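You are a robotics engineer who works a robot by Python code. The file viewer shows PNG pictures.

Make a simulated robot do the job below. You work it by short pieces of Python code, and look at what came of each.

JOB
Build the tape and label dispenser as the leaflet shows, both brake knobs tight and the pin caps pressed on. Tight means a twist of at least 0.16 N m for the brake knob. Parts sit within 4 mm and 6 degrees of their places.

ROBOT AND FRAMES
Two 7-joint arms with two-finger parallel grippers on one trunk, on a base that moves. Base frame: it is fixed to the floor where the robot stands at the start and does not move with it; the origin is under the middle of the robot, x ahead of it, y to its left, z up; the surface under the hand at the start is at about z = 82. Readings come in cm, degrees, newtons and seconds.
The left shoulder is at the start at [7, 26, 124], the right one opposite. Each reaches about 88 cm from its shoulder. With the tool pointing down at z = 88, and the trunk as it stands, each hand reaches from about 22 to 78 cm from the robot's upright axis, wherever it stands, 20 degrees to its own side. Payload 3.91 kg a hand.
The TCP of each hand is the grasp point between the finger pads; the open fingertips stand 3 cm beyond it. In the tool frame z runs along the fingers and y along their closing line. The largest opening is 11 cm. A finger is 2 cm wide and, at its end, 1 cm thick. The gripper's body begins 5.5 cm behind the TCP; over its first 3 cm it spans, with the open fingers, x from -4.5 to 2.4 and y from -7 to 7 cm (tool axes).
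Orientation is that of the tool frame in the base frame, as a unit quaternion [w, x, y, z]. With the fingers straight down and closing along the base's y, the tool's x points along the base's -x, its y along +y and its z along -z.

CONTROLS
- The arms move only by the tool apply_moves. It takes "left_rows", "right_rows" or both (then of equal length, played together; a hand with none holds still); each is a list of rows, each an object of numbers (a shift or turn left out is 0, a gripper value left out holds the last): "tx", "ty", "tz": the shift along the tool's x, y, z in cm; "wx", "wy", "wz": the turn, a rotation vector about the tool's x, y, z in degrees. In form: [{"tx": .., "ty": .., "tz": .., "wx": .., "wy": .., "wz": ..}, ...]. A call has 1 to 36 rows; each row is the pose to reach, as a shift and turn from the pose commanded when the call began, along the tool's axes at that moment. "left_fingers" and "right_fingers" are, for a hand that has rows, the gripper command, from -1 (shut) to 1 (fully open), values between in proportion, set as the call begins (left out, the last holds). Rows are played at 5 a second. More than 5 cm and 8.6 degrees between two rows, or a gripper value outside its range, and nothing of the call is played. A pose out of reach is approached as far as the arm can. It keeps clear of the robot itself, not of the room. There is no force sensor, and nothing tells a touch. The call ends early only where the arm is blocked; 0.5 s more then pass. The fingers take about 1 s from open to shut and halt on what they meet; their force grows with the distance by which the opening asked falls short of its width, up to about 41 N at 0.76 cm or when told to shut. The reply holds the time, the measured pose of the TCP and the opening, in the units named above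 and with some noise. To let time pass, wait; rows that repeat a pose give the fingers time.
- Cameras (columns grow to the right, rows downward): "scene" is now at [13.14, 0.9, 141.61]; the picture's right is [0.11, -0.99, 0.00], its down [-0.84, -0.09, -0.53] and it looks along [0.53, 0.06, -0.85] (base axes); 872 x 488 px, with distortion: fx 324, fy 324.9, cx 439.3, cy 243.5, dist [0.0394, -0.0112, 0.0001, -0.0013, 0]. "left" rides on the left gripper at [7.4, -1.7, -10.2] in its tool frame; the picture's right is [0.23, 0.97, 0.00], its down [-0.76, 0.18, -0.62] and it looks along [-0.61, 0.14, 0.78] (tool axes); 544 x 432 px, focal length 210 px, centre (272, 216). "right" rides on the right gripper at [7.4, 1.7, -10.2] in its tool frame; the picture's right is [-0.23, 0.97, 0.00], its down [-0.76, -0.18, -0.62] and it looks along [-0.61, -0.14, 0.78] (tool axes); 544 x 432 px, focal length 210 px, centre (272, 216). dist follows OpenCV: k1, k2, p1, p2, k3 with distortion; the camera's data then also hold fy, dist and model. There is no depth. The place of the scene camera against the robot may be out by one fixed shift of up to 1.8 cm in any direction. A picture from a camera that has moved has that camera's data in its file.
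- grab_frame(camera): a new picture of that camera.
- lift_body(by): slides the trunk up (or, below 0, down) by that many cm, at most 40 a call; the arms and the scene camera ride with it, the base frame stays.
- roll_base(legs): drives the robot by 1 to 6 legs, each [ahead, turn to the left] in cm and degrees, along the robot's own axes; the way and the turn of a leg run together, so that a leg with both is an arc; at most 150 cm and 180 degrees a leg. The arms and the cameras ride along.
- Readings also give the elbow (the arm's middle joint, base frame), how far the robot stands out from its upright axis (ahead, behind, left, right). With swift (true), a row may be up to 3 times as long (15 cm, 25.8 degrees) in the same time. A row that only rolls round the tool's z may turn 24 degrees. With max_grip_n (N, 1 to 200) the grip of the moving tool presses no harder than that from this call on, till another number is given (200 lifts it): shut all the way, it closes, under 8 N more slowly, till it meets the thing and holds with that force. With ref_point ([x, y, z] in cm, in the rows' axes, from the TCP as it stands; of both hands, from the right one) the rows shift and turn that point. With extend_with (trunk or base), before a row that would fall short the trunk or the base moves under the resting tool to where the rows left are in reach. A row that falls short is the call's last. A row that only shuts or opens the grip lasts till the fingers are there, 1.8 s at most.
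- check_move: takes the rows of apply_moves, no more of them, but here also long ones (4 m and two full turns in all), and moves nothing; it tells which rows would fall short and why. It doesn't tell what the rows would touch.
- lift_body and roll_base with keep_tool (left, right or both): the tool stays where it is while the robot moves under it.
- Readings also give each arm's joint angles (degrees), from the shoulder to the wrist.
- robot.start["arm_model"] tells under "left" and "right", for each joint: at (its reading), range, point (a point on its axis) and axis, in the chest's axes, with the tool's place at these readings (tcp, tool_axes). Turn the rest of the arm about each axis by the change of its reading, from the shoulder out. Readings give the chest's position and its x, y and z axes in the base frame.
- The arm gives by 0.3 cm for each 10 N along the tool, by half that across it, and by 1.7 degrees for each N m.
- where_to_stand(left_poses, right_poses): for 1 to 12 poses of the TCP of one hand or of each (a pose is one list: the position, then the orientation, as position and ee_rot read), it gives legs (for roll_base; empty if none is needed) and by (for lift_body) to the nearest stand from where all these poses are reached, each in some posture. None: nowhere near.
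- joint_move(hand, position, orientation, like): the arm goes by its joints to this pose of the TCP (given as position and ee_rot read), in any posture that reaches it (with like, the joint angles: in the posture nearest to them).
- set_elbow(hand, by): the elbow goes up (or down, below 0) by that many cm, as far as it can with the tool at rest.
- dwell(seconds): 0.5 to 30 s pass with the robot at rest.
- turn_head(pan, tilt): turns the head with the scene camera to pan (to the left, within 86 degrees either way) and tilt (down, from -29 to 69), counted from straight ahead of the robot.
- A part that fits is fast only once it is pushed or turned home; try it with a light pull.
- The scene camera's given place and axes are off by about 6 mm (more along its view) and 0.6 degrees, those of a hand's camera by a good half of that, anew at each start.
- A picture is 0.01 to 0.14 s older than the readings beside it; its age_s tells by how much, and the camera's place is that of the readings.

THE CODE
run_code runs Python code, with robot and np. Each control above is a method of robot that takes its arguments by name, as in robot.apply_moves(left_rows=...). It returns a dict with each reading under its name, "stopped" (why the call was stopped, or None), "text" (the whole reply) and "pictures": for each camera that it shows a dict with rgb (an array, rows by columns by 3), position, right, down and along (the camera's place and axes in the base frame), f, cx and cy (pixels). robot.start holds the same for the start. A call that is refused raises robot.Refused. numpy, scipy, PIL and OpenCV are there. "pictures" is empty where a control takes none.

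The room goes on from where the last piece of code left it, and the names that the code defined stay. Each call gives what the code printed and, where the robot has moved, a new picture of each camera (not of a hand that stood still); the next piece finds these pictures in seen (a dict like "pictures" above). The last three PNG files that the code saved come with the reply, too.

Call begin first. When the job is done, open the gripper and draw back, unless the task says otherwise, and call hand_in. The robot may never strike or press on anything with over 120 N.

Request:
begin()

```text
The code runs in /workdir/runs/start0.
clock: 0.0
left_position: [44.22, 42.25, 110.32]
left_ee_rot: [0.001, 0.0, 1.0, 0.0]
left_finger_gap: 11.02
left_joint angles: [-30.7, 135.4, 22.2, 116.9, -56.6, 25.9, 145.9]
left_elbow: [23.37, 51.56, 146.28]
right_position: [31.67, -0.57, 117.01]
right_ee_rot: [0.001, 0.0, 1.0, 0.0]
right_finger_gap: 10.98
right_joint angles: [122.2, 1.7, -79.8, 124.3, -78.8, 32.2, -141.2]
right_elbow: [38.87, -23.86, 144.76]
trunk travel left (down, up): [-75.0, 19.0]
robot x, y, heading: [0.02, -0.16, 0.1]
stands out: [49.6, 28.4, 60.1, 32.3]
chest position: [-0.06, 0.14, 123.96]
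chest axes: [[1.0, 0.0, -0.0001], [0.0, 1.0, -0.0002], [0.0001, 0.0002, 1.0]]
head pan, tilt: [6.1, 58.0]
at 0 s; pictures: scene, right, left
```

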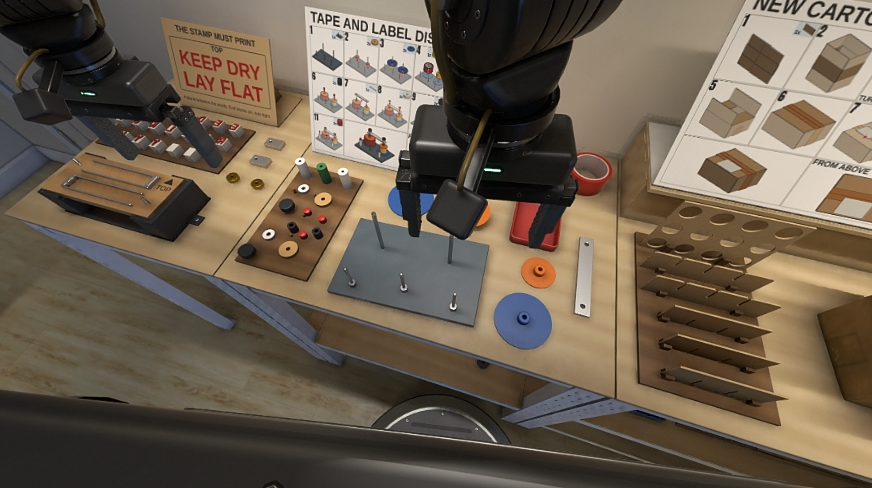

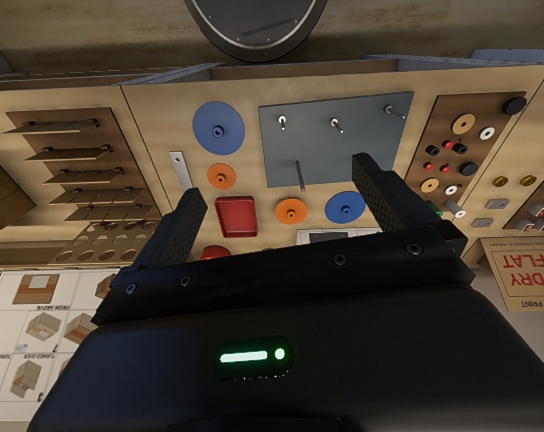

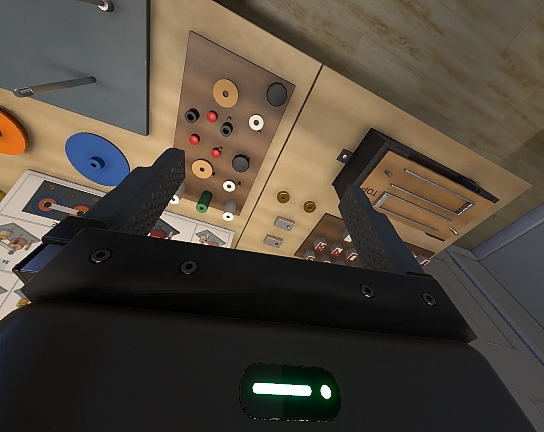

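```python
import time
s=robot.start
for k,v in s.items():
    if k=='pictures':
        for c,p in v.items():
            print(c,{kk:(vv if kk!='rgb' else vv.shape) for kk,vv in p.items()})
    else: print(k,v)
print([m for m in dir(robot) if not m.startswith('_')])
```

```text
stopped None
text clock: 0.0
left_position: [44.22, 42.25, 110.32]
left_ee_rot: [0.001, 0.0, 1.0, 0.0]
left_finger_gap: 11.02
left_joint angles: [-30.7, 135.4, 22.2, 116.9, -56.6, 25.9, 145.9]
left_elbow: [23.37, 51.56, 146.28]
right_position: [31.67, -0.57, 117.01]
right_ee_rot: [0.001, 0.0, 1.0, 0.0]
right_finger_gap: 10.98
right_joint angles: [122.2, 1.7, -79.8, 124.3, -78.8, 32.2, -141.2]
right_elbow: [38.87, -23.86, 144.76]
trunk travel left (down, up): [-75.0, 19.0]
robot x, y, heading: [0.02, -0.16, 0.1]
stands out: [49.6, 28.4, 60.1, 32.3]
chest position: [-0.06, 0.14, 123.96]
chest axes: [[1.0, 0.0, -0.0001], [0.0, 1.0, -0.0002], [0.0001, 0.0002, 1.0]]
head pan, tilt: [6.1, 58.0]
clock 0.0
left_position [44.22, 42.25, 110.32]
left_ee_rot [0.001, 0.0, 1.0, 0.0]
left_finger_gap 11.02
left_joint angles [-30.7, 135.4, 22.2, 116.9, -56.6, 25.9, 145.9]
left_elbow [23.37, 51.56, 146.28]
right_position [31.67, -0.57, 117.01]
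right_ee_rot [0.001, 0.0, 1.0, 0.0]
right_finger_gap 10.98
right_joint angles [122.2, 1.7, -79.8, 124.3, -78.8, 32.2, -141.2]
right_elbow [38.87, -23.86, 144.76]
trunk travel left (down, up) [-75.0, 19.0]
robot x, y, heading [0.02, -0.16, 0.1]
stands out [49.6, 28.4, 60.1, 32.3]
chest position [-0.06, 0.14, 123.96]
chest axes [[1.0, 0.0, -0.0001], [0.0, 1.0, -0.0002], [0.0001, 0.0002, 1.0]]
head pan, tilt [6.1, 58.0]
scene {'position': array([ 13.14,   0.9 , 141.61]), 'right': array([ 1.069e-01, -9.943e-01,  2.000e-04]), 'down': array([-0.8429, -0.0907, -0.5304]), 'along': array([ 0.5274,  0.0565, -0.8478]), 'f': 324.0, 'cx': 439.3, 'cy': 243.5, 'fy': 324.9, 'dist': array([ 0.0394, -0.0112,  0.0001, -0.0013,  0.    ]), 'model': 'radial', 'age_s': 0.038, 'rgb': (488, 872, 3)}
right {'position': array([ 24.48,   1.22, 127.08]), 'right': array([0.2285, 0.9735, 0.0015]), 'down': array([ 0.7618, -0.1797,  0.6225]), 'along': array([ 0.6062, -0.1412, -0.7826]), 'f': 209.5, 'cx': 272.0, 'cy': 216.0, 'age_s': 0.045, 'rgb': (432, 544, 3)}
left {'position': array([ 36.92,  40.49, 120.57]), 'right': array([-0.228 ,  0.9736, -0.001 ]), 'down': array([0.7611, 0.1789, 0.6234]), 'along': array([ 0.6071,  0.1414, -0.7819]), 'f': 209.5, 'cx': 272.0, 'cy': 216.0, 'age_s': 0.023, 'rgb': (432, 544, 3)}
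arm_model {'left': {'at': [-30.69, 135.44, 22.2, 116.86, -56.63, 25.85, 145.92], 'range': [[-66.0, 170.0], [-23.0, 147.0], [-147.0, 147.0], [2.0, 144.0], [-84.0, 84.0], [-115.0, 115.0], [-172.0, 172.0]], 'point': [[6.98, 18.76, 0.01], [6.98, 25.99, 0.01], [11.11, 33.96, 6.97], [23.63, 51.7, 22.45], [41.41, 40.34, 12.31], [44.21, 42.24, 5.34], [44.22, 42.24, -0.16]], 'axis': [[0.0, -1.0, -0.0002], [0.86, 0.0001, -0.5102], [-0.3635, -0.7016, -0.6129], [-0.0066, 0.6598, -0.7514], [-0.7452, -0.5043, -0.4363], [-0.5605, 0.8282, 0.0], [-0.0002, -0.0002, 1.0]], 'slides': [False, False, False, False, False, False, False], 'tcp': [44.22, 42.24, -13.66], 'tool_axes': [[-1.0, -0.0001, -0.0002], [-0.0001, 1.0, 0.0002], [0.0002, 0.0002, -1.0]]}, 'right': {'at': [122.23, 1.71, -79.83, 124.29, -78.82, 32.21, -141.17], 'range': [[-66.0, 170.0], [-23.0, 147.0], [-147.0, 147.0], [2.0, 144.0], [-84.0, 84.0], [-115.0, 115.0], [-172.0, 172.0]], 'point': [[6.98, -18.8, 0.0], [6.98, -26.04, 0.0], [16.58, -26.38, 6.06], [38.76, -24.12, 20.69], [28.42, -3.22, 18.54], [31.64, -0.63, 11.98], [31.65, -0.63, 6.48]], 'axis': [[0.0, -1.0, -0.0002], [0.5334, 0.0002, -0.8459], [0.8455, -0.0299, 0.5332], [-0.5295, -0.1766, 0.8297], [0.6594, 0.5296, 0.5335], [-0.6262, 0.7796, 0.0001], [0.0004, 0.0004, -1.0]], 'slides': [False, False, False, False, False, False, False], 'tcp': [31.65, -0.62, -7.02], 'tool_axes': [[-1.0, 0.001, -0.0004], [0.001, 1.0, 0.0004], [0.0004, 0.0004, -1.0]]}}
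['Refused', 'start']
at 0 s; pictures: none, as the robot has not moved
```

```python
import cv2, os
from PIL import Image
from scipy.spatial.transform import Rotation as Rot, Slerp
np.set_printoptions(precision=2, suppress=True, linewidth=150)
def q2R(q): return Rot.from_quat([q[1],q[2],q[3],q[0]]).as_matrix()
def R2q(R):
    x,y,z,w=Rot.from_matrix(R).as_quat(); return [float(w),float(x),float(y),float(z)]
RD=np.array([[-1.,0,0],[0,1,0],[0,0,-1]])
def Rz(a): return Rot.from_euler('z',a,degrees=True).as_matrix()
def Ry(a): return Rot.from_euler('y',a,degrees=True).as_matrix()
def Rx(a): return Rot.from_euler('x',a,degrees=True).as_matrix()
def down(yaw=0): return Rz(yaw)@RD
ST={'last':robot.start}
CMD={h:(np.array(robot.start[h+'_position']),q2R(robot.start[h+'_ee_rot'])) for h in('left','right')}
def meas(h,r=None):
    r=r or ST['last']; return np.array(r[h+'_position']),q2R(r[h+'_ee_rot'])
def sync(h=None):
    for hh in ([h] if h else ['left','right']): CMD[hh]=meas(hh)
def rows_for(h,poses):
    p0,R0=CMD[h]; rows=[]
    for p,R in poses:
        t=R0.T@(np.array(p,float)-p0); w=Rot.from_matrix(R0.T@R).as_rotvec(degrees=True)
        rows.append(dict(tx=float(t[0]),ty=float(t[1]),tz=float(t[2]),wx=float(w[0]),wy=float(w[1]),wz=float(w[2])))
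    return rows
def interp(p0,R0,p,R,step=3.0,rstep=7.0):
    p=np.array(p,float)
    rv=Rot.from_matrix(R0.T@R).as_rotvec(degrees=True)
    n=int(max(1,np.ceil(np.linalg.norm(p-p0)/step),np.ceil(np.linalg.norm(rv)/rstep)))
    return [(p0+(p-p0)*i/n, R0@Rot.from_rotvec(rv*i/n,degrees=True).as_matrix()) for i in range(1,n+1)]
def play(h,poses,fingers=None,quiet=False,**kw):
    r=None
    for i in range(0,len(poses),36):
        ch=poses[i:i+36]
        a={h+'_rows':rows_for(h,ch)}
        if fingers is not None: a[h+'_fingers']=float(fingers)
        r=robot.apply_moves(**a,**kw); ST['last']=r
        CMD[h]=(np.array(ch[-1][0],float),ch[-1][1])
        if r['stopped']:
            print('STOPPED',r['stopped']); sync(h); break
    if not quiet: rep(h)
    return r
def rep(h):
    p,R=meas(h); pc,Rc=CMD[h]
    print(h,'pos',p,'err',p-pc,'roterr',Rot.from_matrix(R@Rc.T).as_rotvec(degrees=True),'gap',ST['last'][h+'_finger_gap'],'t',ST['last']['clock'])
def go(h,p,R=None,fingers=None,step=3.0,rstep=7.0,**kw):
    p0,R0=CMD[h]
    if R is None: R=R0
    return play(h,interp(p0,R0,p,R,step,rstep),fingers,**kw)
def path(h,wps,fingers=None,step=3.0,rstep=7.0,**kw):
    p0,R0=CMD[h]; poses=[]
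    for w in wps:
        p,R=w
        if R is None: R=R0
        poses+=interp(p0,R0,p,R,step,rstep); p0,R0=np.array(p,float),R
    return play(h,poses,fingers,**kw)
def check(h,wps):
    p0,R0=CMD[h]; poses=[]
    for p,R in wps:
        if R is None: R=R0
        poses.append((p,R)); R0=R
    r=robot.check_move(**{h+'_rows':rows_for(h,poses)}); print(r['text']); return r
def gcmd(gap): return float(np.clip(gap/11.0*2-1,-1,1))
def grip(h,f,n=1,**kw):
    return play(h,[CMD[h]]*n,f,**kw)
def save(img,name,scale=1,crop=None,rot=False):
    a=img['rgb'] if isinstance(img,dict) else img
    a=np.asarray(a)
    if crop: a=a[crop[1]:crop[3],crop[0]:crop[2]]
    if rot: a=a[::-1,::-1]
    if scale!=1: a=cv2.resize(np.ascontiguousarray(a),None,fx=scale,fy=scale,interpolation=cv2.INTER_CUBIC)
    Image.fromarray(a.astype(np.uint8)).save(name)
def grab(c):
    r=robot.grab_frame(camera=c); return r['pictures'][c]
def K_of(P): return np.array([[P['f'],0,P['cx']],[0,P.get('fy',P['f']),P['cy']],[0,0,1.]])
def ray(P,u,v):
    if 'dist' in P and P['dist'] is not None:
        x,y=cv2.undistortPoints(np.array([[[u,v]]],float),K_of(P),np.array(P['dist'],float))[0,0]
    else: x,y=(u-P['cx'])/P['f'],(v-P['cy'])/P.get('fy',P['f'])
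    d=np.array(P['right'])*x+np.array(P['down'])*y+np.array(P['along']); return np.array(P['position']),d/np.linalg.norm(d)
def hit(P,u,v,z):
    o,d=ray(P,u,v); return o+d*(z-o[2])/d[2]
def proj(P,X):
    X=np.atleast_2d(np.array(X,float))-np.array(P['position'])
    c=np.stack([X@P['right'],X@P['down'],X@P['along']],1)
    if 'dist' in P and P['dist'] is not None:
        uv=cv2.projectPoints(c,np.zeros(3),np.zeros(3),K_of(P),np.array(P['dist'],float))[0][:,0]
    else: uv=np.stack([c[:,0]/c[:,2]*P['f']+P['cx'],c[:,1]/c[:,2]*P['f']+P['cy']],1)
    return uv
def tri(obs):
    A=np.zeros((3,3));b=np.zeros(3);rs=[ray(*o) for o in obs]
    for o,d in rs:
        M=np.eye(3)-np.outer(d,d);A+=M;b+=M@o
    X=np.linalg.solve(A,b)
    return X,[float(np.linalg.norm(np.cross(X-o,d))) for o,d in rs]
S0=robot.start['pictures']
check('right',[([30,-38,117],RD)])
r=go('right',[30,-38,117],RD)
print(r['text'])
```

```text
right hand would fall short: row 1 (row 1: joint 1, 3, 4 at its end (1 is at the shoulder); short by 20.5 cm and 0.0 degrees; another posture of the arm reaches the last pose; with extend_with the robot looks for a place from which the rows are in reach)
right pos [ 30.94 -17.51 116.92] err [ 0.94 20.49 -0.08] roterr [ 0.23 -0.11  0.11] gap 10.98 t 2.2
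clock: 2.2
left_position: [44.22, 42.3, 110.29]
left_ee_rot: [0.001, 0.0, 1.0, 0.0]
left_finger_gap: 11.02
left_joint angles: [-30.8, 135.4, 22.2, 116.8, -56.6, 25.8, 145.9]
left_elbow: [23.93, 51.8, 146.38]
right_position: [30.94, -17.51, 116.92]
right_ee_rot: [0.001, -0.001, 1.0, 0.002]
right_finger_gap: 10.98
right_joint angles: [166.6, 12.0, -143.3, 143.9, -20.4, 30.3, -156.2]
right_elbow: [17.89, -32.2, 159.9]
right hand out of reach, approached as far as the arm can: row 6 (row 6: joint 4 at its end (1 is at the shoulder); short by 0.4 cm and 0.0 degrees)
right joints allow a turn about the tool's z of: [320.0, -10.0]
trunk travel left (down, up): [-75.0, 19.0]
robot x, y, heading: [0.02, -0.16, 0.1]
stands out: [49.6, 28.4, 60.1, 40.0]
chest position: [-0.07, 0.17, 123.98]
chest axes: [[1.0, 0.0, -0.0001], [0.0, 1.0, -0.0004], [0.0001, 0.0004, 1.0]]
head pan, tilt: [6.1, 58.0]
at 2 s; pictures: scene, right
```

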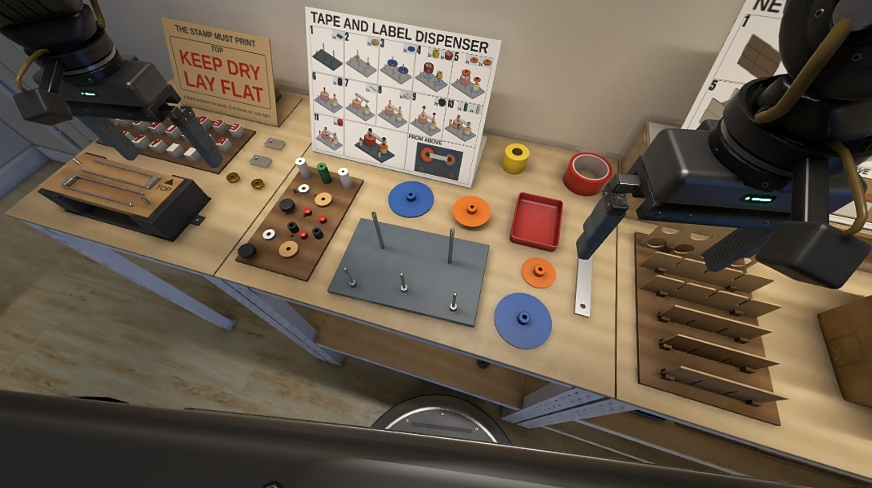

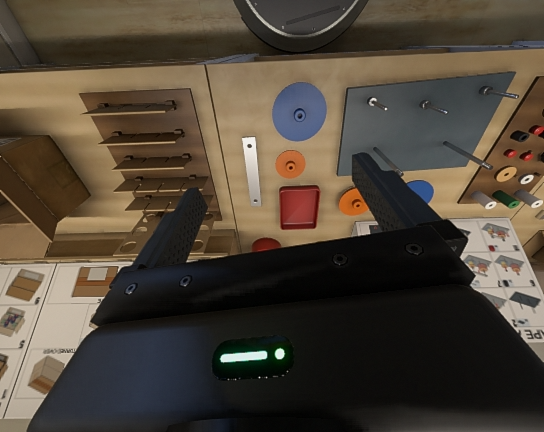

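```python
sync('right')
P=seen['scene']; P1=P
save(P,'a.png',5,(295,0,515,195))
save(P,'b.png',3,(220,130,630,370))
for n,(u,v) in dict(lbl=(309,147),lbr=(470,186),bpFL=(329,290),bpFR=(473,326),bpBR=(489,246),bpBL=(360,218)).items(): print(n,hit(P,u,v,82))
```

```text
lbl [76.28 42.19 82.  ]
lbr [67.43 -0.78 82.  ]
bpFL [37.11 25.46 82.  ]
bpFR [32.87 -3.31 82.  ]
bpBR [50.75 -5.85 82.  ]
bpBL [55.08 23.56 82.  ]
at 2 s; pictures: a.png, b.png
```

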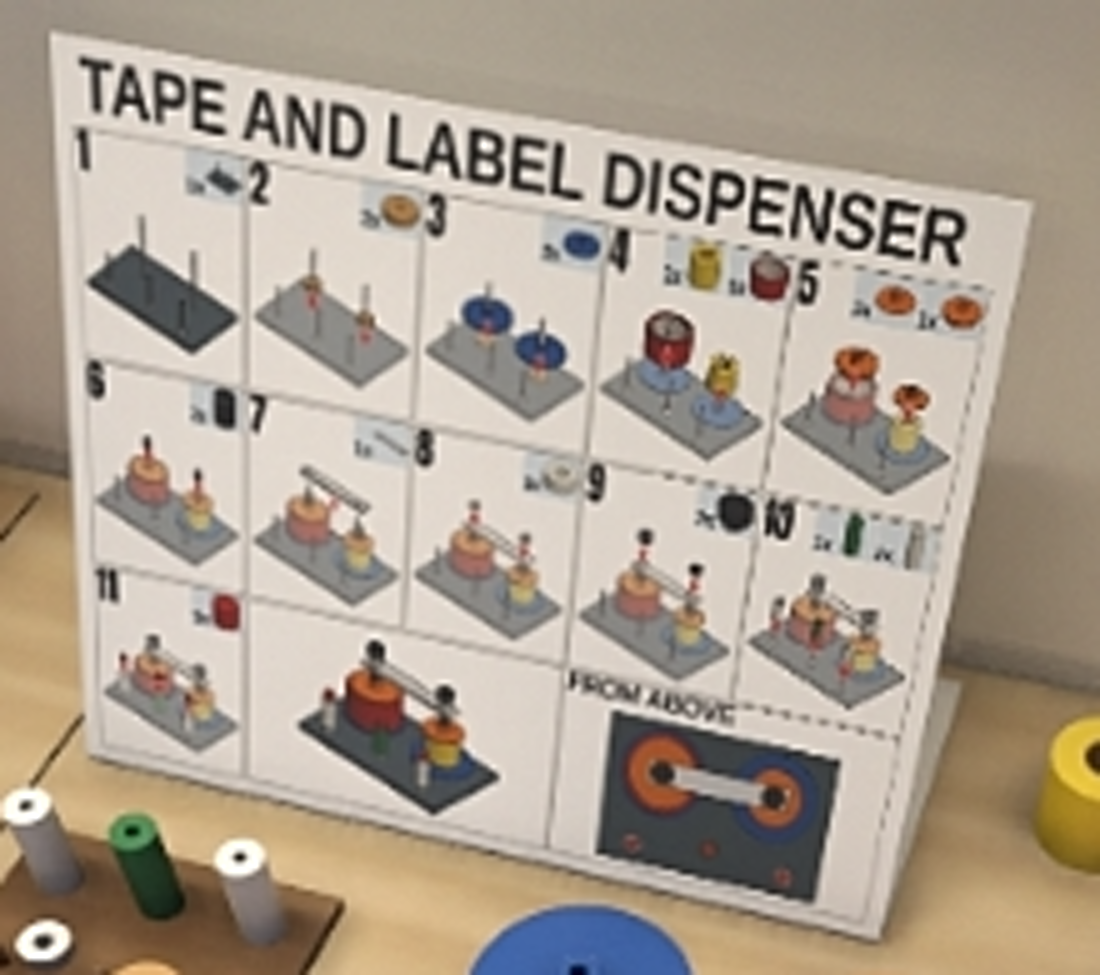

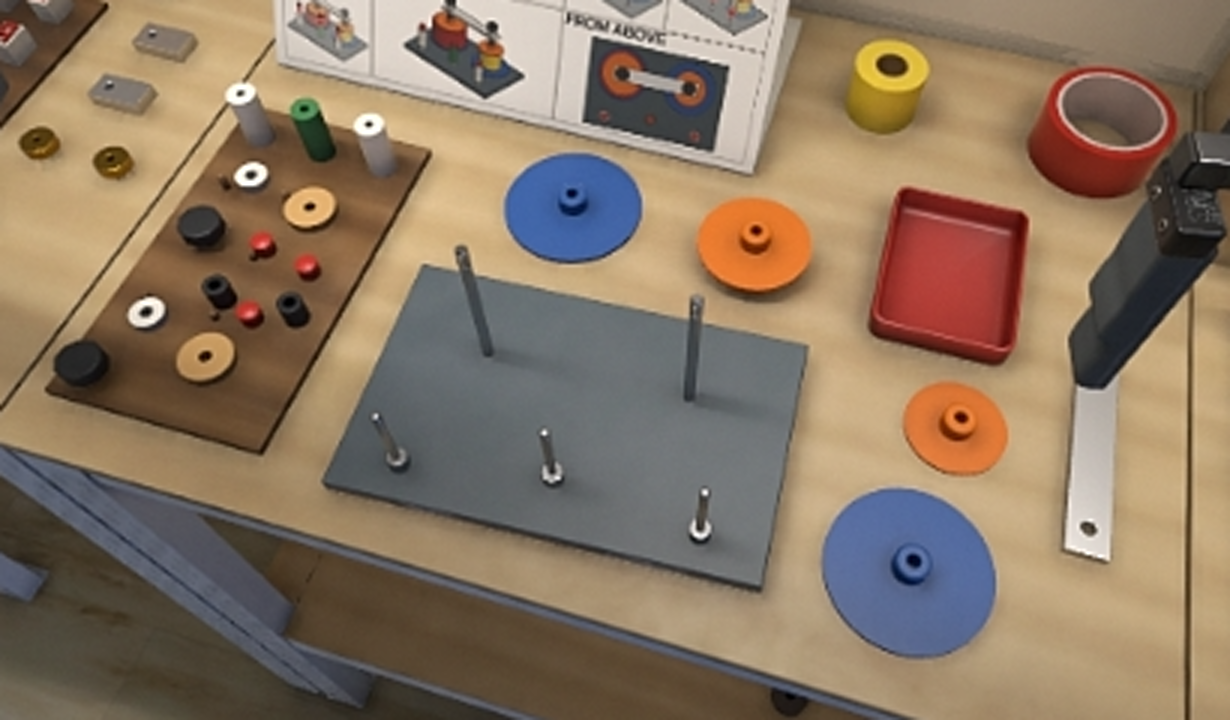

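```python
from scipy.optimize import least_squares
AM=robot.start['arm_model']
def fk(h,q,chest=None,elbow=False):
    m=AM[h]; R=np.eye(3); t=np.zeros(3); el=None
    for i in range(7):
        a=np.array(m['axis'][i]);a=a/np.linalg.norm(a); p=np.array(m['point'][i])
        Ri=Rot.from_rotvec(a*(q[i]-m['at'][i]),degrees=True).as_matrix()
        if i==3: el=R@p+t
        t=R@(p-Ri@p)+t; R=R@Ri
    p=R@np.array(m['tcp'])+t; Rt=R@np.array(m['tool_axes']).T
    c=np.array(ST['last']['chest position']) if chest is None else np.array(chest)
    A=np.array(ST['last']['chest axes']).T
    if elbow: return A@p+c,A@Rt,A@el+c
    return A@p+c,A@Rt
def ik(h,p,R,q0,chest=None,w=0.002,qref=None):
    rg=np.array(AM[h]['range']); mid=rg.mean(1); half=(rg[:,1]-rg[:,0])/2
    def f(q):
        pp,RR=fk(h,q,chest)
        return np.r_[pp-p,Rot.from_matrix(RR@R.T).as_rotvec()*20, 0.05*((q-mid)/half)**3]
    s=least_squares(f,np.clip(q0,rg[:,0]+.1,rg[:,1]-.1),bounds=(rg[:,0],rg[:,1]))
    return s.x,np.linalg.norm(s.fun[:6])
def iks(h,p,R,n=12,chest=None):
    rg=np.array(AM[h]['range']); out=[]
    rs=np.random.RandomState(0)
    for i in range(n):
        q,e=ik(h,np.array(p,float),R,rg[:,0]+rs.rand(7)*(rg[:,1]-rg[:,0]),chest)
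        if e<0.1 and not any(np.abs(q-o).max()<10 for o in out): out.append(q)
    return out
print(fk('right',ST['last']['right_joint angles'],elbow=True))
for h,p in(('left',[48,16,95]),('left',[46,2,95]),('left',[50,36,90]),('right',[46,2,95]),('right',[48,16,95]),('right',[35,-12,88])):
  for yaw in(0,90,180,-90):
    for q in iks(h,p,down(yaw),6): print(h,p,yaw,q.round(0),fk(h,q,elbow=True)[2].round(0))
```

```text
(array([ 30.91, -17.31, 116.96]), array([[-1., -0.,  0.],
       [-0.,  1.,  0.],
       [-0.,  0., -1.]]), array([ 17.99, -31.92, 159.8 ]))
left [48, 16, 95] 90 [ 105.   20. -120.  110.  -62.    5.  -92.] [ 43.  36. 132.]
left [48, 16, 95] 180 [ 105.   20. -120.  110.  -62.    5.   -2.] [ 43.  36. 132.]
left [48, 16, 95] -90 [ 105.   20. -119.  110.  -63.    5.   88.] [ 43.  36. 132.]
left [46, 2, 95] 0 [ 108.   -2. -121.  102.  -55.   11. -167.] [ 43.  22. 134.]
left [46, 2, 95] 90 [ 104.   -0. -116.  102.  -61.    9.  -79.] [ 44.  23. 132.]
left [46, 2, 95] 180 [ 104.   -0. -116.  102.  -62.    9.   11.] [ 44.  23. 132.]
left [46, 2, 95] -90 [ 104.   -0. -116.  101.  -62.    9.  101.] [ 44.  23. 132.]
left [50, 36, 90] 90 [ -66.  147.   26.  105.  -37.    8. -116.] [ 38.  46. 135.]
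left [50, 36, 90] 90 [  98.   46. -120.  102.  -65.    1. -125.] [ 35.  51. 126.]
left [50, 36, 90] 180 [-66. 147.  26. 105. -37.   8. -26.] [ 38.  46. 135.]
left [50, 36, 90] 180 [  97.   46. -119.  102.  -66.    0.  -35.] [ 35.  51. 126.]
left [50, 36, 90] 180 [104. -15. 131. 104.  51.   5.   5.] [ 43.  19. 131.]
left [50, 36, 90] -90 [  97.   46. -119.  102.  -66.    0.   55.] [ 35.  51. 126.]
left [50, 36, 90] -90 [104. -15. 132. 104.  50.   5.  95.] [ 43.  19. 131.]
right [46, 2, 95] 0 [ 108.   -7. -121.   97.  -55.   13. -166.] [ 43. -18. 134.]
right [46, 2, 95] 90 [ 104.   -5. -115.   96.  -63.   11.  101.] [ 44. -19. 132.]
right [46, 2, 95] 180 [ 104.   -6. -115.   96.  -62.   11.   11.] [ 44. -19. 132.]
right [46, 2, 95] -90 [ 104.   -6. -115.   96.  -62.   11.  -79.] [ 44. -19. 132.]
right [35, -12, 88] 0 [  95.   10. -122.  129.  -62.  -14. -157.] [ 45. -30. 126.]
right [35, -12, 88] 90 [  95.   11. -121.  129.  -62.  -14.  113.] [ 45. -30. 126.]
right [35, -12, 88] 180 [  95.   11. -121.  129.  -62.  -14.   23.] [ 45. -30. 126.]
right [35, -12, 88] -90 [  95.   11. -122.  129.  -62.  -14.  -67.] [ 45. -30. 126.]
at 2 s; pictures: none, as the robot has not moved
```

```python
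r=robot.lift_body(by=15); ST['last']=r; sync(); print(r['text'])
def jmove(h,p,R,like=None):
    kw={} if like is None else {'like':[float(x) for x in like]}
    r=robot.joint_move(hand=h,position=[float(x) for x in p],orientation=R2q(R),**kw); ST['last']=r
    CMD[h]=(np.array(p,float),R); 
    if r['stopped']: print('STOPPED',r['stopped']); sync(h)
    rep(h); print(r[h+'_joint angles']); return r
for h,p in(('right',[40,-28,125]),('left',[42,36,125])):
    q,e=ik(h,np.array(p,float),down(180),[105,20,-120,110,-62,5,0]); print(q,e)
    try: jmove(h,p,down(180),q)
    except robot.Refused as ex: print('refused',ex)
```

```text
clock: 4.6
left_position: [44.3, 42.36, 125.35]
left_ee_rot: [0.0, 0.0, 1.0, 0.0]
left_finger_gap: 11.02
left_joint angles: [-30.7, 135.4, 22.3, 116.8, -56.7, 25.9, 145.9]
left_elbow: [23.82, 51.55, 161.33]
right_position: [31.16, -17.52, 131.87]
right_ee_rot: [0.0, 0.0, 1.0, 0.002]
right_finger_gap: 10.98
right_joint angles: [166.5, 12.0, -143.4, 143.9, -20.4, 30.4, -156.3]
right_elbow: [18.18, -32.35, 174.66]
trunk travel left (down, up): [-90.0, 4.0]
robot x, y, heading: [0.02, -0.16, 0.1]
stands out: [49.6, 28.4, 60.1, 39.9]
chest position: [0.12, 0.1, 139.14]
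chest axes: [[1.0, 0.0, -0.0005], [0.0, 1.0, -0.0004], [0.0005, 0.0004, 1.0]]
head pan, tilt: [6.1, 58.0]
[ 132.36   41.79 -121.09  134.03  -68.12   21.27   -2.17] 0.00015221575308600014
right pos [ 40.02 -28.02 125.  ] err [ 0.02 -0.02  0.  ] roterr [ 0.23 -0.11  0.  ] gap 10.98 t 8.0
[130.4, 42.8, -117.6, 133.7, -70.7, 21.6, -2.3]
[ 135.67   50.87 -128.34  126.23  -73.43   21.42  -20.96] 0.000112375518343257
left pos [ 42.04  35.97 125.03] err [ 0.04 -0.03  0.03] roterr [-0.11  0.    0.  ] gap 11.02 t 14.1
[135.4, 51.2, -127.6, 126.0, -74.0, 21.6, -21.4]
at 14 s; pictures: scene, right, left
```

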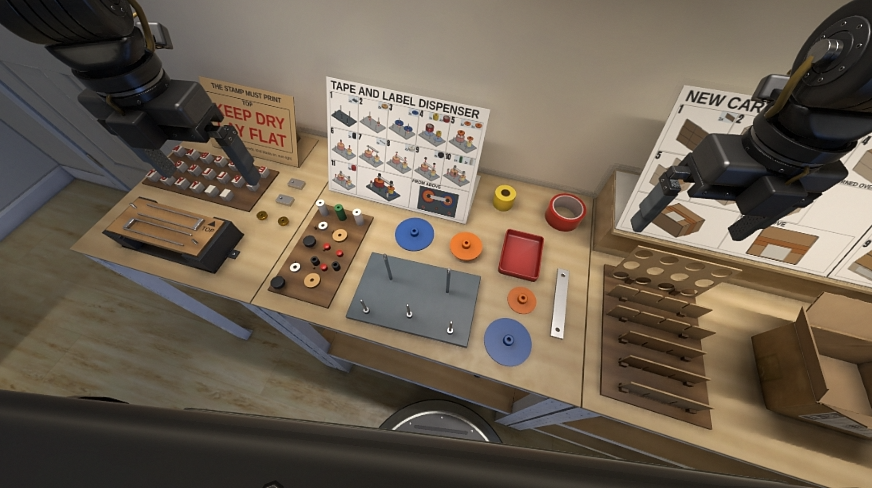

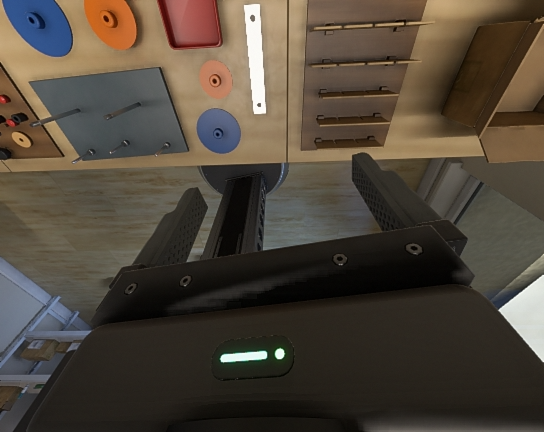

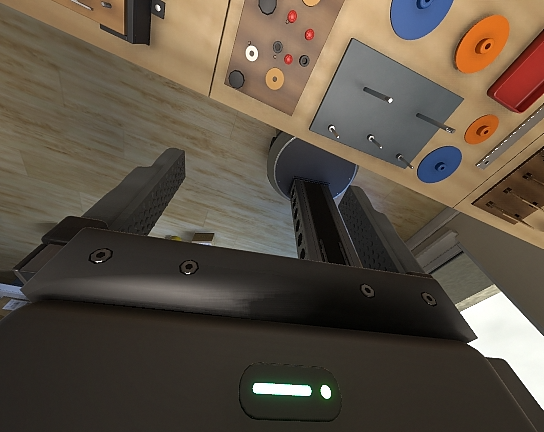

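```python
P2=seen['scene']
for n,a,b in (('TL',(305.5,7),(326,77)),('TR',(501,40.5),(490,109)),('BL',(312.5,151),(329,191)),('BR',(471,187),(467,223)),('sp1',(373.5,212),(385,256)),('sp2',(451.7,229),(448.5,270))):
    print(n,tri([(P1,*a),(P2,*b)]))
def tool(yaw,pitch): # pitch: fingers raised from straight down, towards the tool's +x (camera) side
    return down(yaw)@Ry(pitch)
R=tool(180-11,80); print(R)
for ch in(124,115,139):
  for p in([62,30,103],[58,12,102]):
    print(ch,p,[ (q.round(0),fk('left',q,chest=[0,0,ch],elbow=True)[2].round(0)) for q in iks('left',p,R,6,chest=[0,0,ch])])
```

```text
TL (array([ 88.89,  37.53, 108.77]), [0.12651993093950747, 0.12651993093951475])
TR (array([ 81.75,  -3.83, 108.15]), [0.05044708146354293, 0.05044708146354733])
BL (array([73.15, 39.8 , 83.67]), [0.0997630357279997, 0.09976303572800853])
BR (array([67.48, -1.12, 81.62]), [0.06512729110941942, 0.065127291109421])
sp1 (array([45.79, 15.84, 97.29]), [0.07645083170823444, 0.07645083170822498])
sp2 (array([44.34,  2.24, 96.44]), [0.08217432561469826, 0.08217432561469867])
[[ 0.17 -0.19  0.97]
 [-0.03 -0.98 -0.19]
 [ 0.98  0.   -0.17]]
124 [62, 30, 103] [(array([  46.,   59.,  -71.,  117.,   20.,  -41., -119.]), array([ 24.,  57., 109.]))]
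124 [58, 12, 102] [(array([  39.,   27.,  -76.,  121.,   63.,  -56., -172.]), array([30., 40., 97.])), (array([ 10.,  -1., -24., 122.,  19., -51., 170.]), array([16., 24., 87.]))]
115 [62, 30, 103] [(array([  52.,   61.,  -57.,  124.,   -6.,  -49., -102.]), array([ 24.,  58., 103.])), (array([ 49., -23.,  32., 121.,  83., -98.,  56.]), array([36., 13., 94.])), (array([-62., 132.,  22., 123.,  40., -50., -87.]), array([ 31.,  53., 125.]))]
115 [58, 12, 102] [(array([  91.,   31., -100.,  129.,  -50.,  -84.,  -33.]), array([ 41.,  43., 115.])), (array([ 25.,  -0., -35., 129.,  53., -67., 148.]), array([25., 24., 82.]))]
139 [62, 30, 103] [(array([  35.,   49.,  -79.,   97.,   37.,  -25., -126.]), array([ 23.,  53., 117.])), (array([ 16., -15.,  45.,  96., -53., -31., 172.]), array([ 19.,  18., 104.])), (array([ 80., -15., 133.,  95.,  54., -94.,  -9.]), array([ 43.,  18., 130.]))]
139 [58, 12, 102] [(array([  31.,   26.,  -82.,  100.,   55.,  -36., -152.]), array([ 26.,  40., 109.])), (array([ -1.,  -8., -10., 103.,   0., -23., 172.]), array([  9.,  20., 102.]))]
at 14 s; pictures: none, as the robot has not moved
```

```python
R=tool(180-9,65)
check('left',[([60,30,118],tool(171,35)),([69,27,107],R)])
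```

```text
every row is in reach
at 14 s; pictures: scene
```

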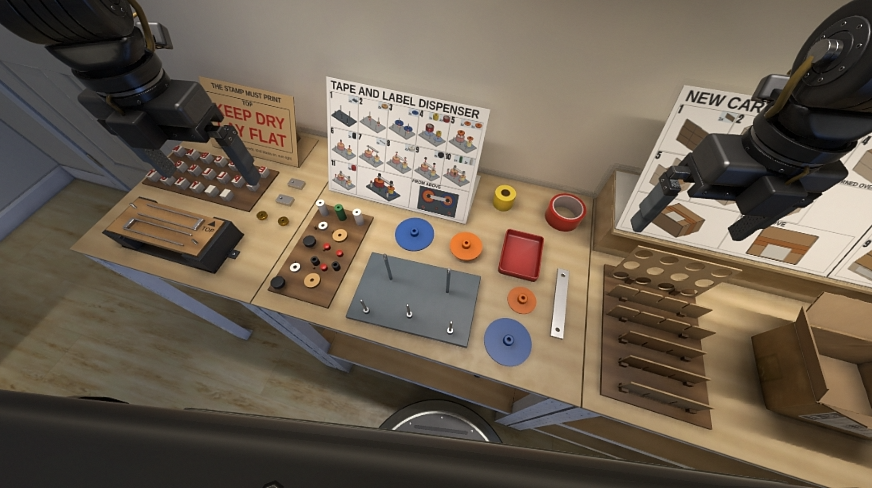

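```python
r=path('left',[([60,30,118],tool(171,35)),([69,27,106],tool(171,65))]); print(r['left_joint angles'],r['left_elbow'])
P=grab('left'); save(P,'a.png',2.5,(0,0,544,300))
```

```text
left pos [ 68.98  27.07 106.07] err [-0.02  0.07  0.07] roterr [ 0.13 -0.03 -0.16] gap 11.02 t 17.4
[81.0, 41.4, -124.3, 94.2, 14.5, -42.2, -79.9] [36.45, 49.18, 132.5]
at 17 s; pictures: scene, left, a.png
```

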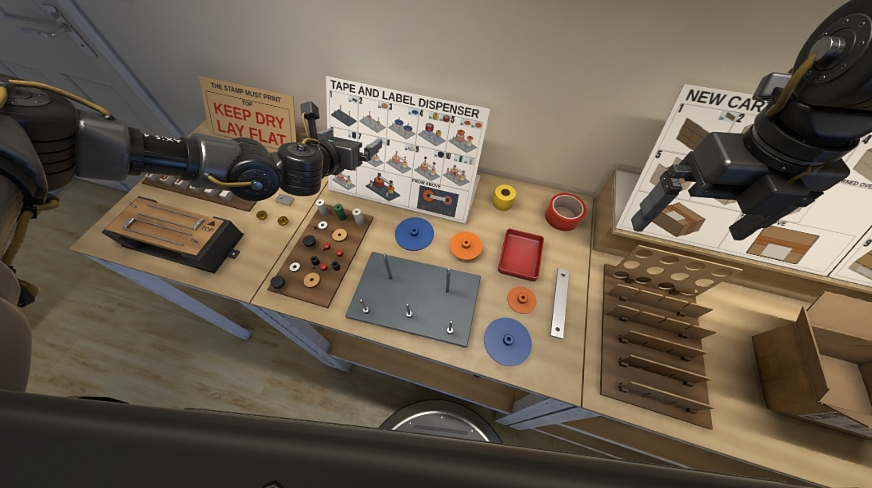

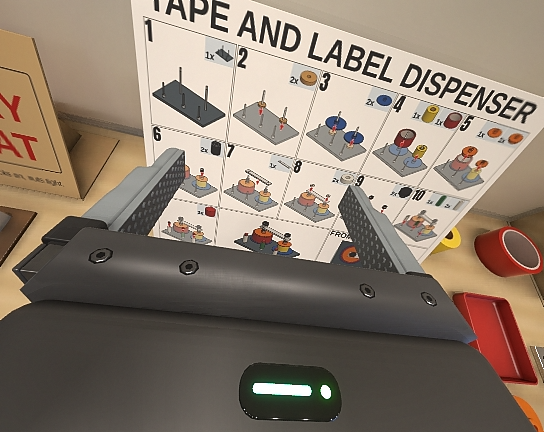

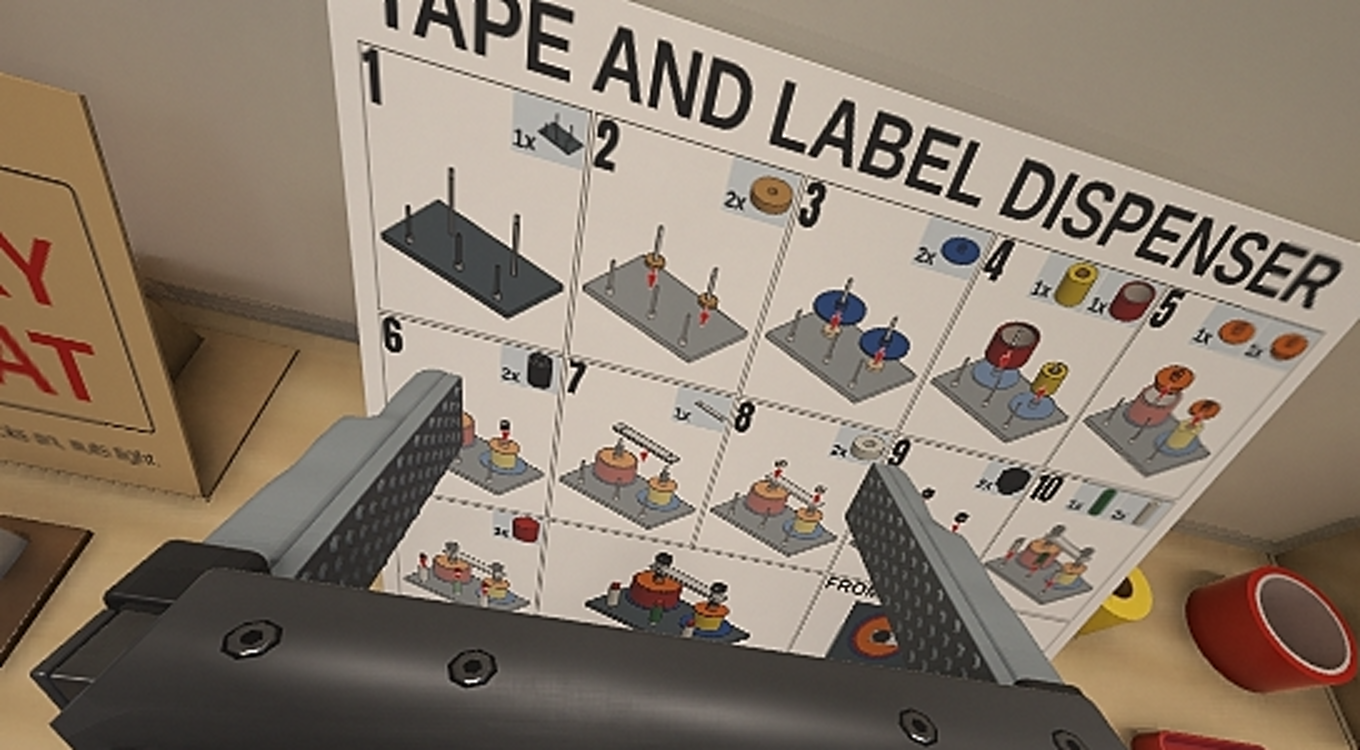

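```python
LB=np.array([67.5,-1.1,82]); Ln=np.array([0.858,-0.148,-0.49])
def tipclear(p,R): return min((LB-(p+R@np.array([x,y,3])))@Ln for x in(-1,1) for y in(-6.5,6.5))
def viewpose(T,R,dist,h='left'):
    s=1 if h=='left' else -1
    d=np.array([-0.33,0.08*s,0.94]); d/=np.linalg.norm(d)
    cam=np.array(T)-dist*(R@d); return cam-R@np.array([7.4,-1.7*s,-10.2])
R=tool(171,62)
def leafpt(a,b): # a: cm from right edge, b: cm up the sheet
    return LB+a*np.array([0.17,0.985,0])+b*np.array([0.48,-0.085,0.873])
V=[]
for a,b in((9,21),(9,10),(25,6)):
    p=viewpose(leafpt(a,b),R,18.5); print(p,tipclear(p,R)); V.append(p)
check('left',[(p,R) for p in V])
```

```text
[ 72.2    6.85 102.57] 4.128674372842408
[66.92  7.79 92.97] 4.091824372842419
[67.72 23.89 89.48] 4.077144372842412
every row is in reach
at 17 s; pictures: scene
```

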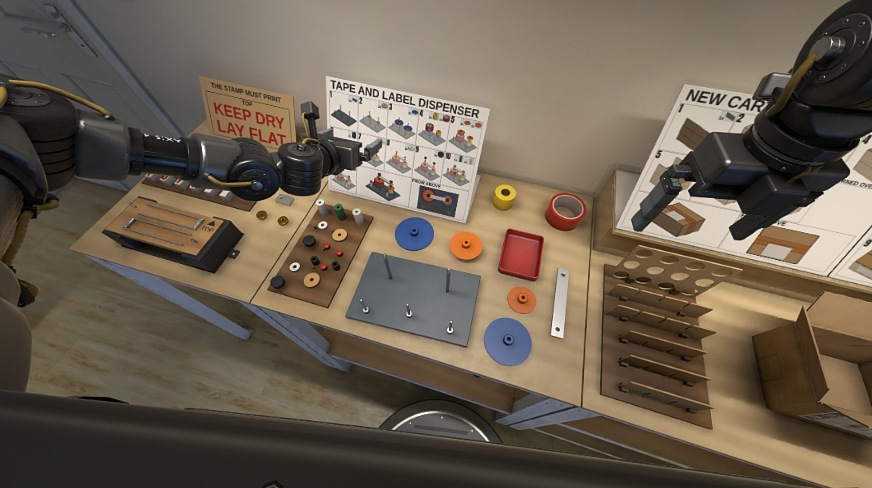

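```python
go('left',V[0],R); PA=grab('left'); save(PA,'a.png',4,(120,0,440,240))
R2=tool(171,42); p=viewpose(leafpt(10,10),R2,19); print(p,tipclear(p,R2))
go('left',p,R2); PB=grab('left'); save(PB,'b.png',4,(120,0,440,260))
```

```text
left pos [ 72.19   6.84 102.39] err [-0.01 -0.01 -0.18] roterr [-0.04 -0.02  0.15] gap 11.02 t 19.4
[68.08  8.66 95.68] 4.414047553207672
left pos [68.   8.6 95.8] err [-0.08 -0.06  0.12] roterr [-0.03  0.15  0.14] gap 11.02 t 20.5
at 21 s; pictures: scene, left, a.png, b.png
```

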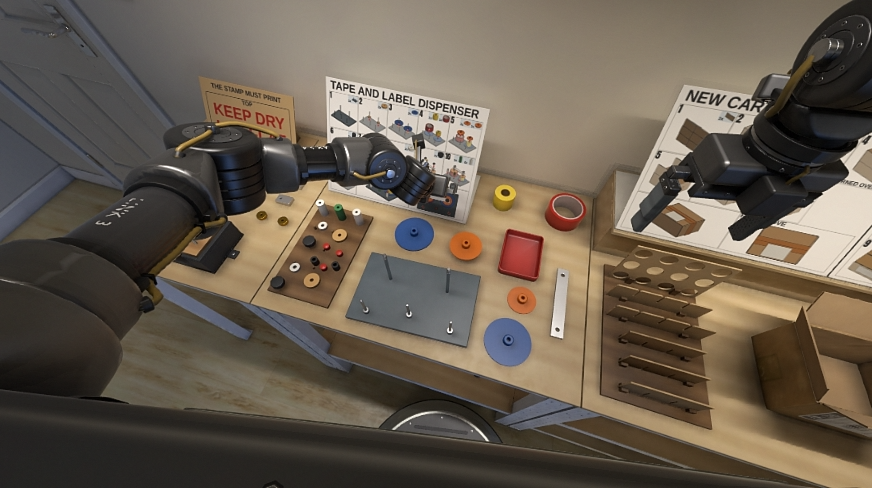

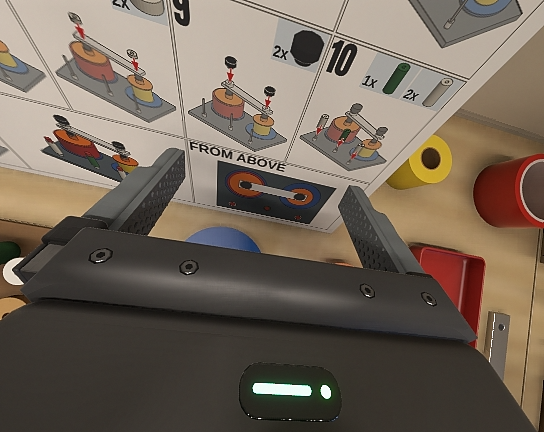

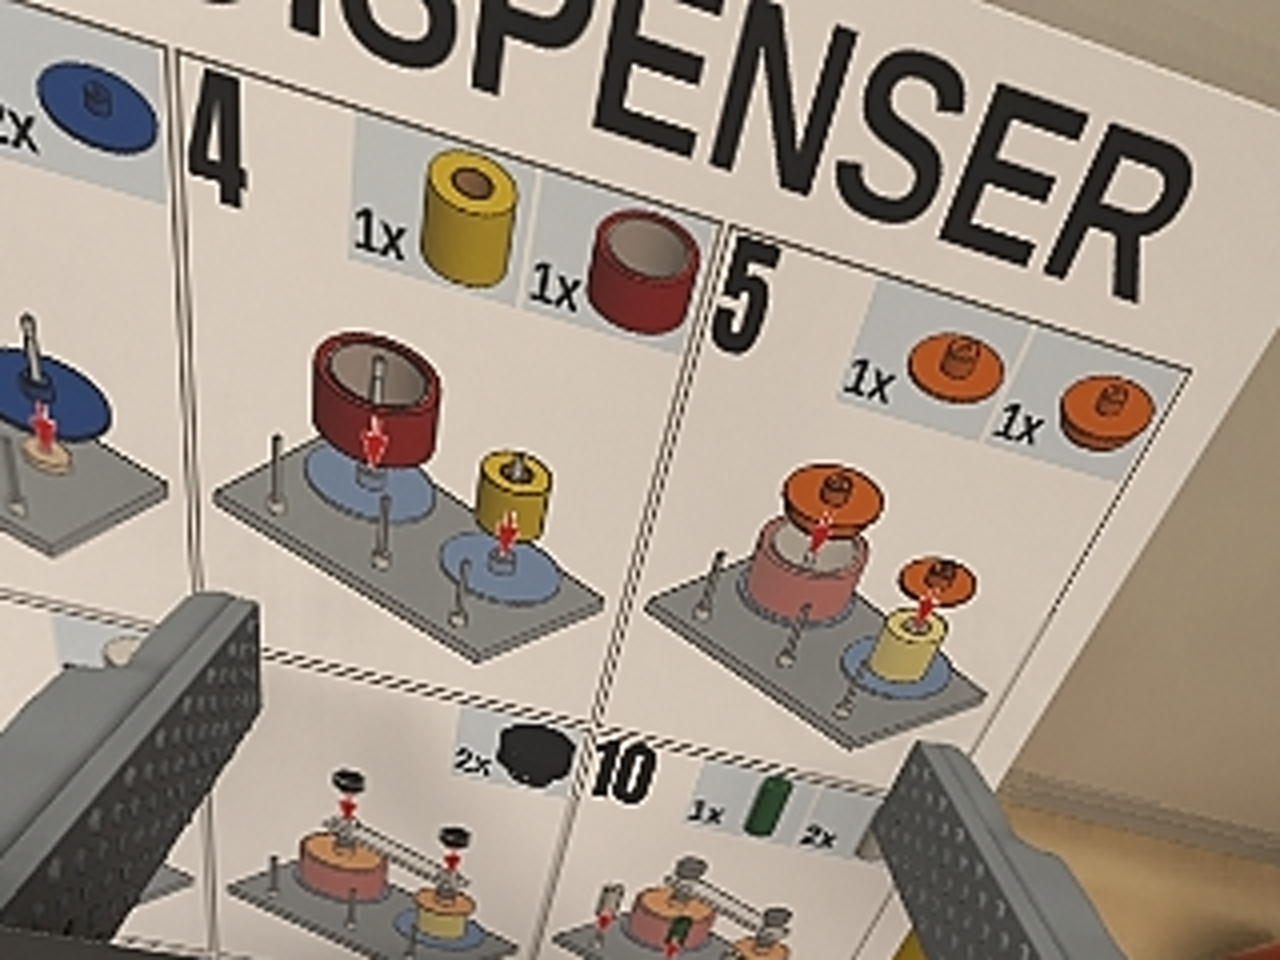

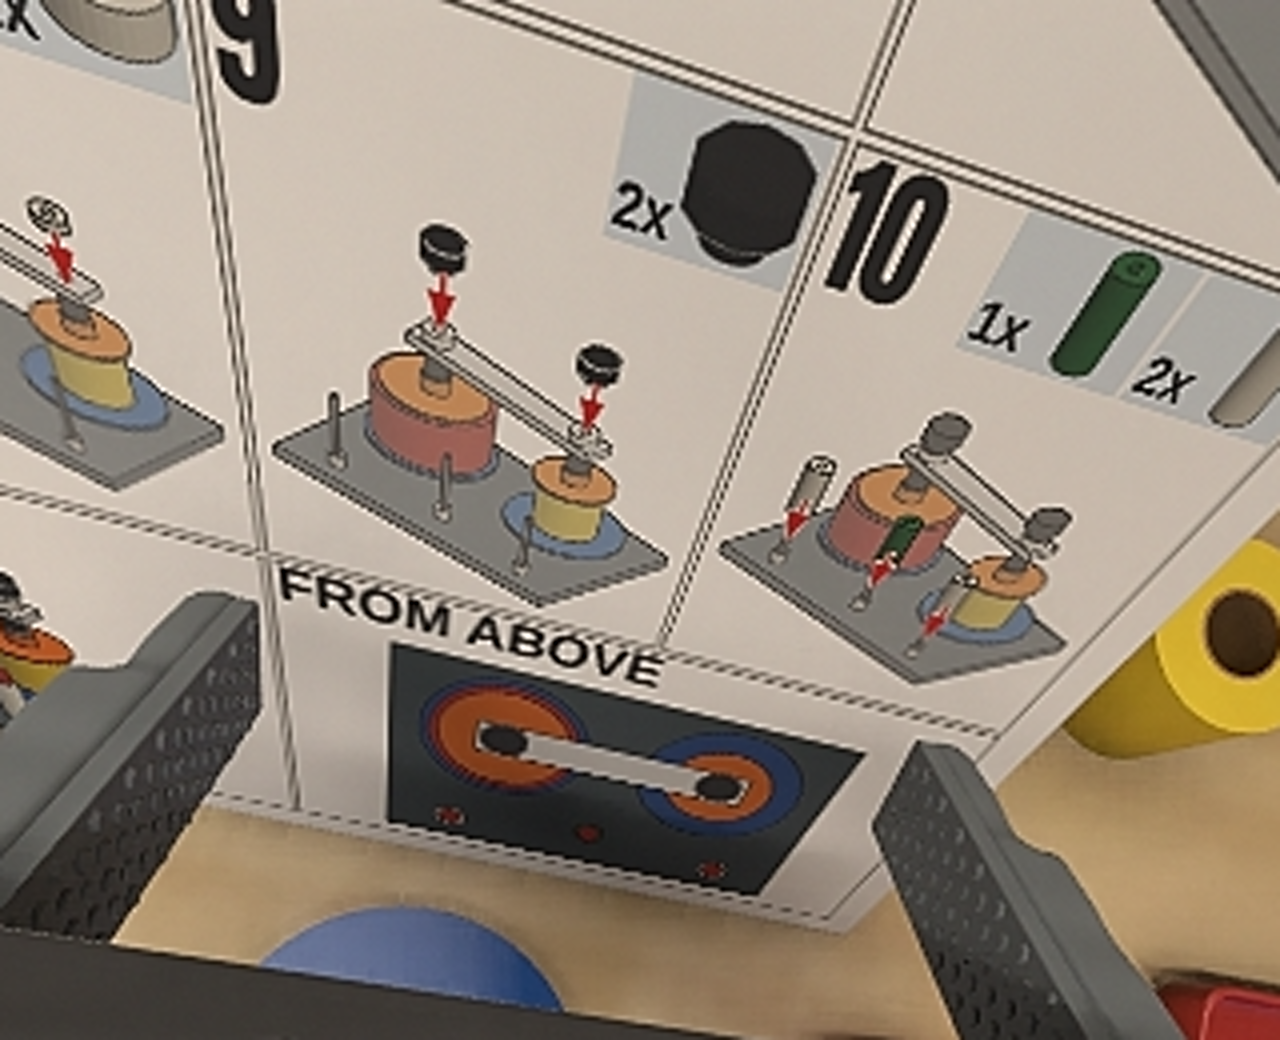

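```python
R2=tool(171,45); p=viewpose(leafpt(26,9),R2,19); print(p,tipclear(p,R2))
path('left',[(p+[-1,0,2],R2),(p,R2)]); PC=grab('left'); save(PC,'a.png',3.5,(40,0,440,260))
p=viewpose(leafpt(33,15),tool(171,55),18.5); print(p,tipclear(p,tool(171,55)))
path('left',[(p,tool(171,55))]); PD=grab('left'); save(PD,'b.png',3.5,(80,0,440,260))
```

```text
[70.07 24.54 94.48] 4.475021699316173
left pos [69.99 24.47 94.57] err [-0.08 -0.07  0.09] roterr [ 0.3   0.28 -0.07] gap 11.02 t 22.6
[73.72 30.95 98.17] 4.171041221411355
left pos [73.73 30.94 98.39] err [ 0.01 -0.01  0.22] roterr [-0.04  0.18 -0.08] gap 11.02 t 23.7
at 24 s; pictures: scene, left, a.png, b.png
```

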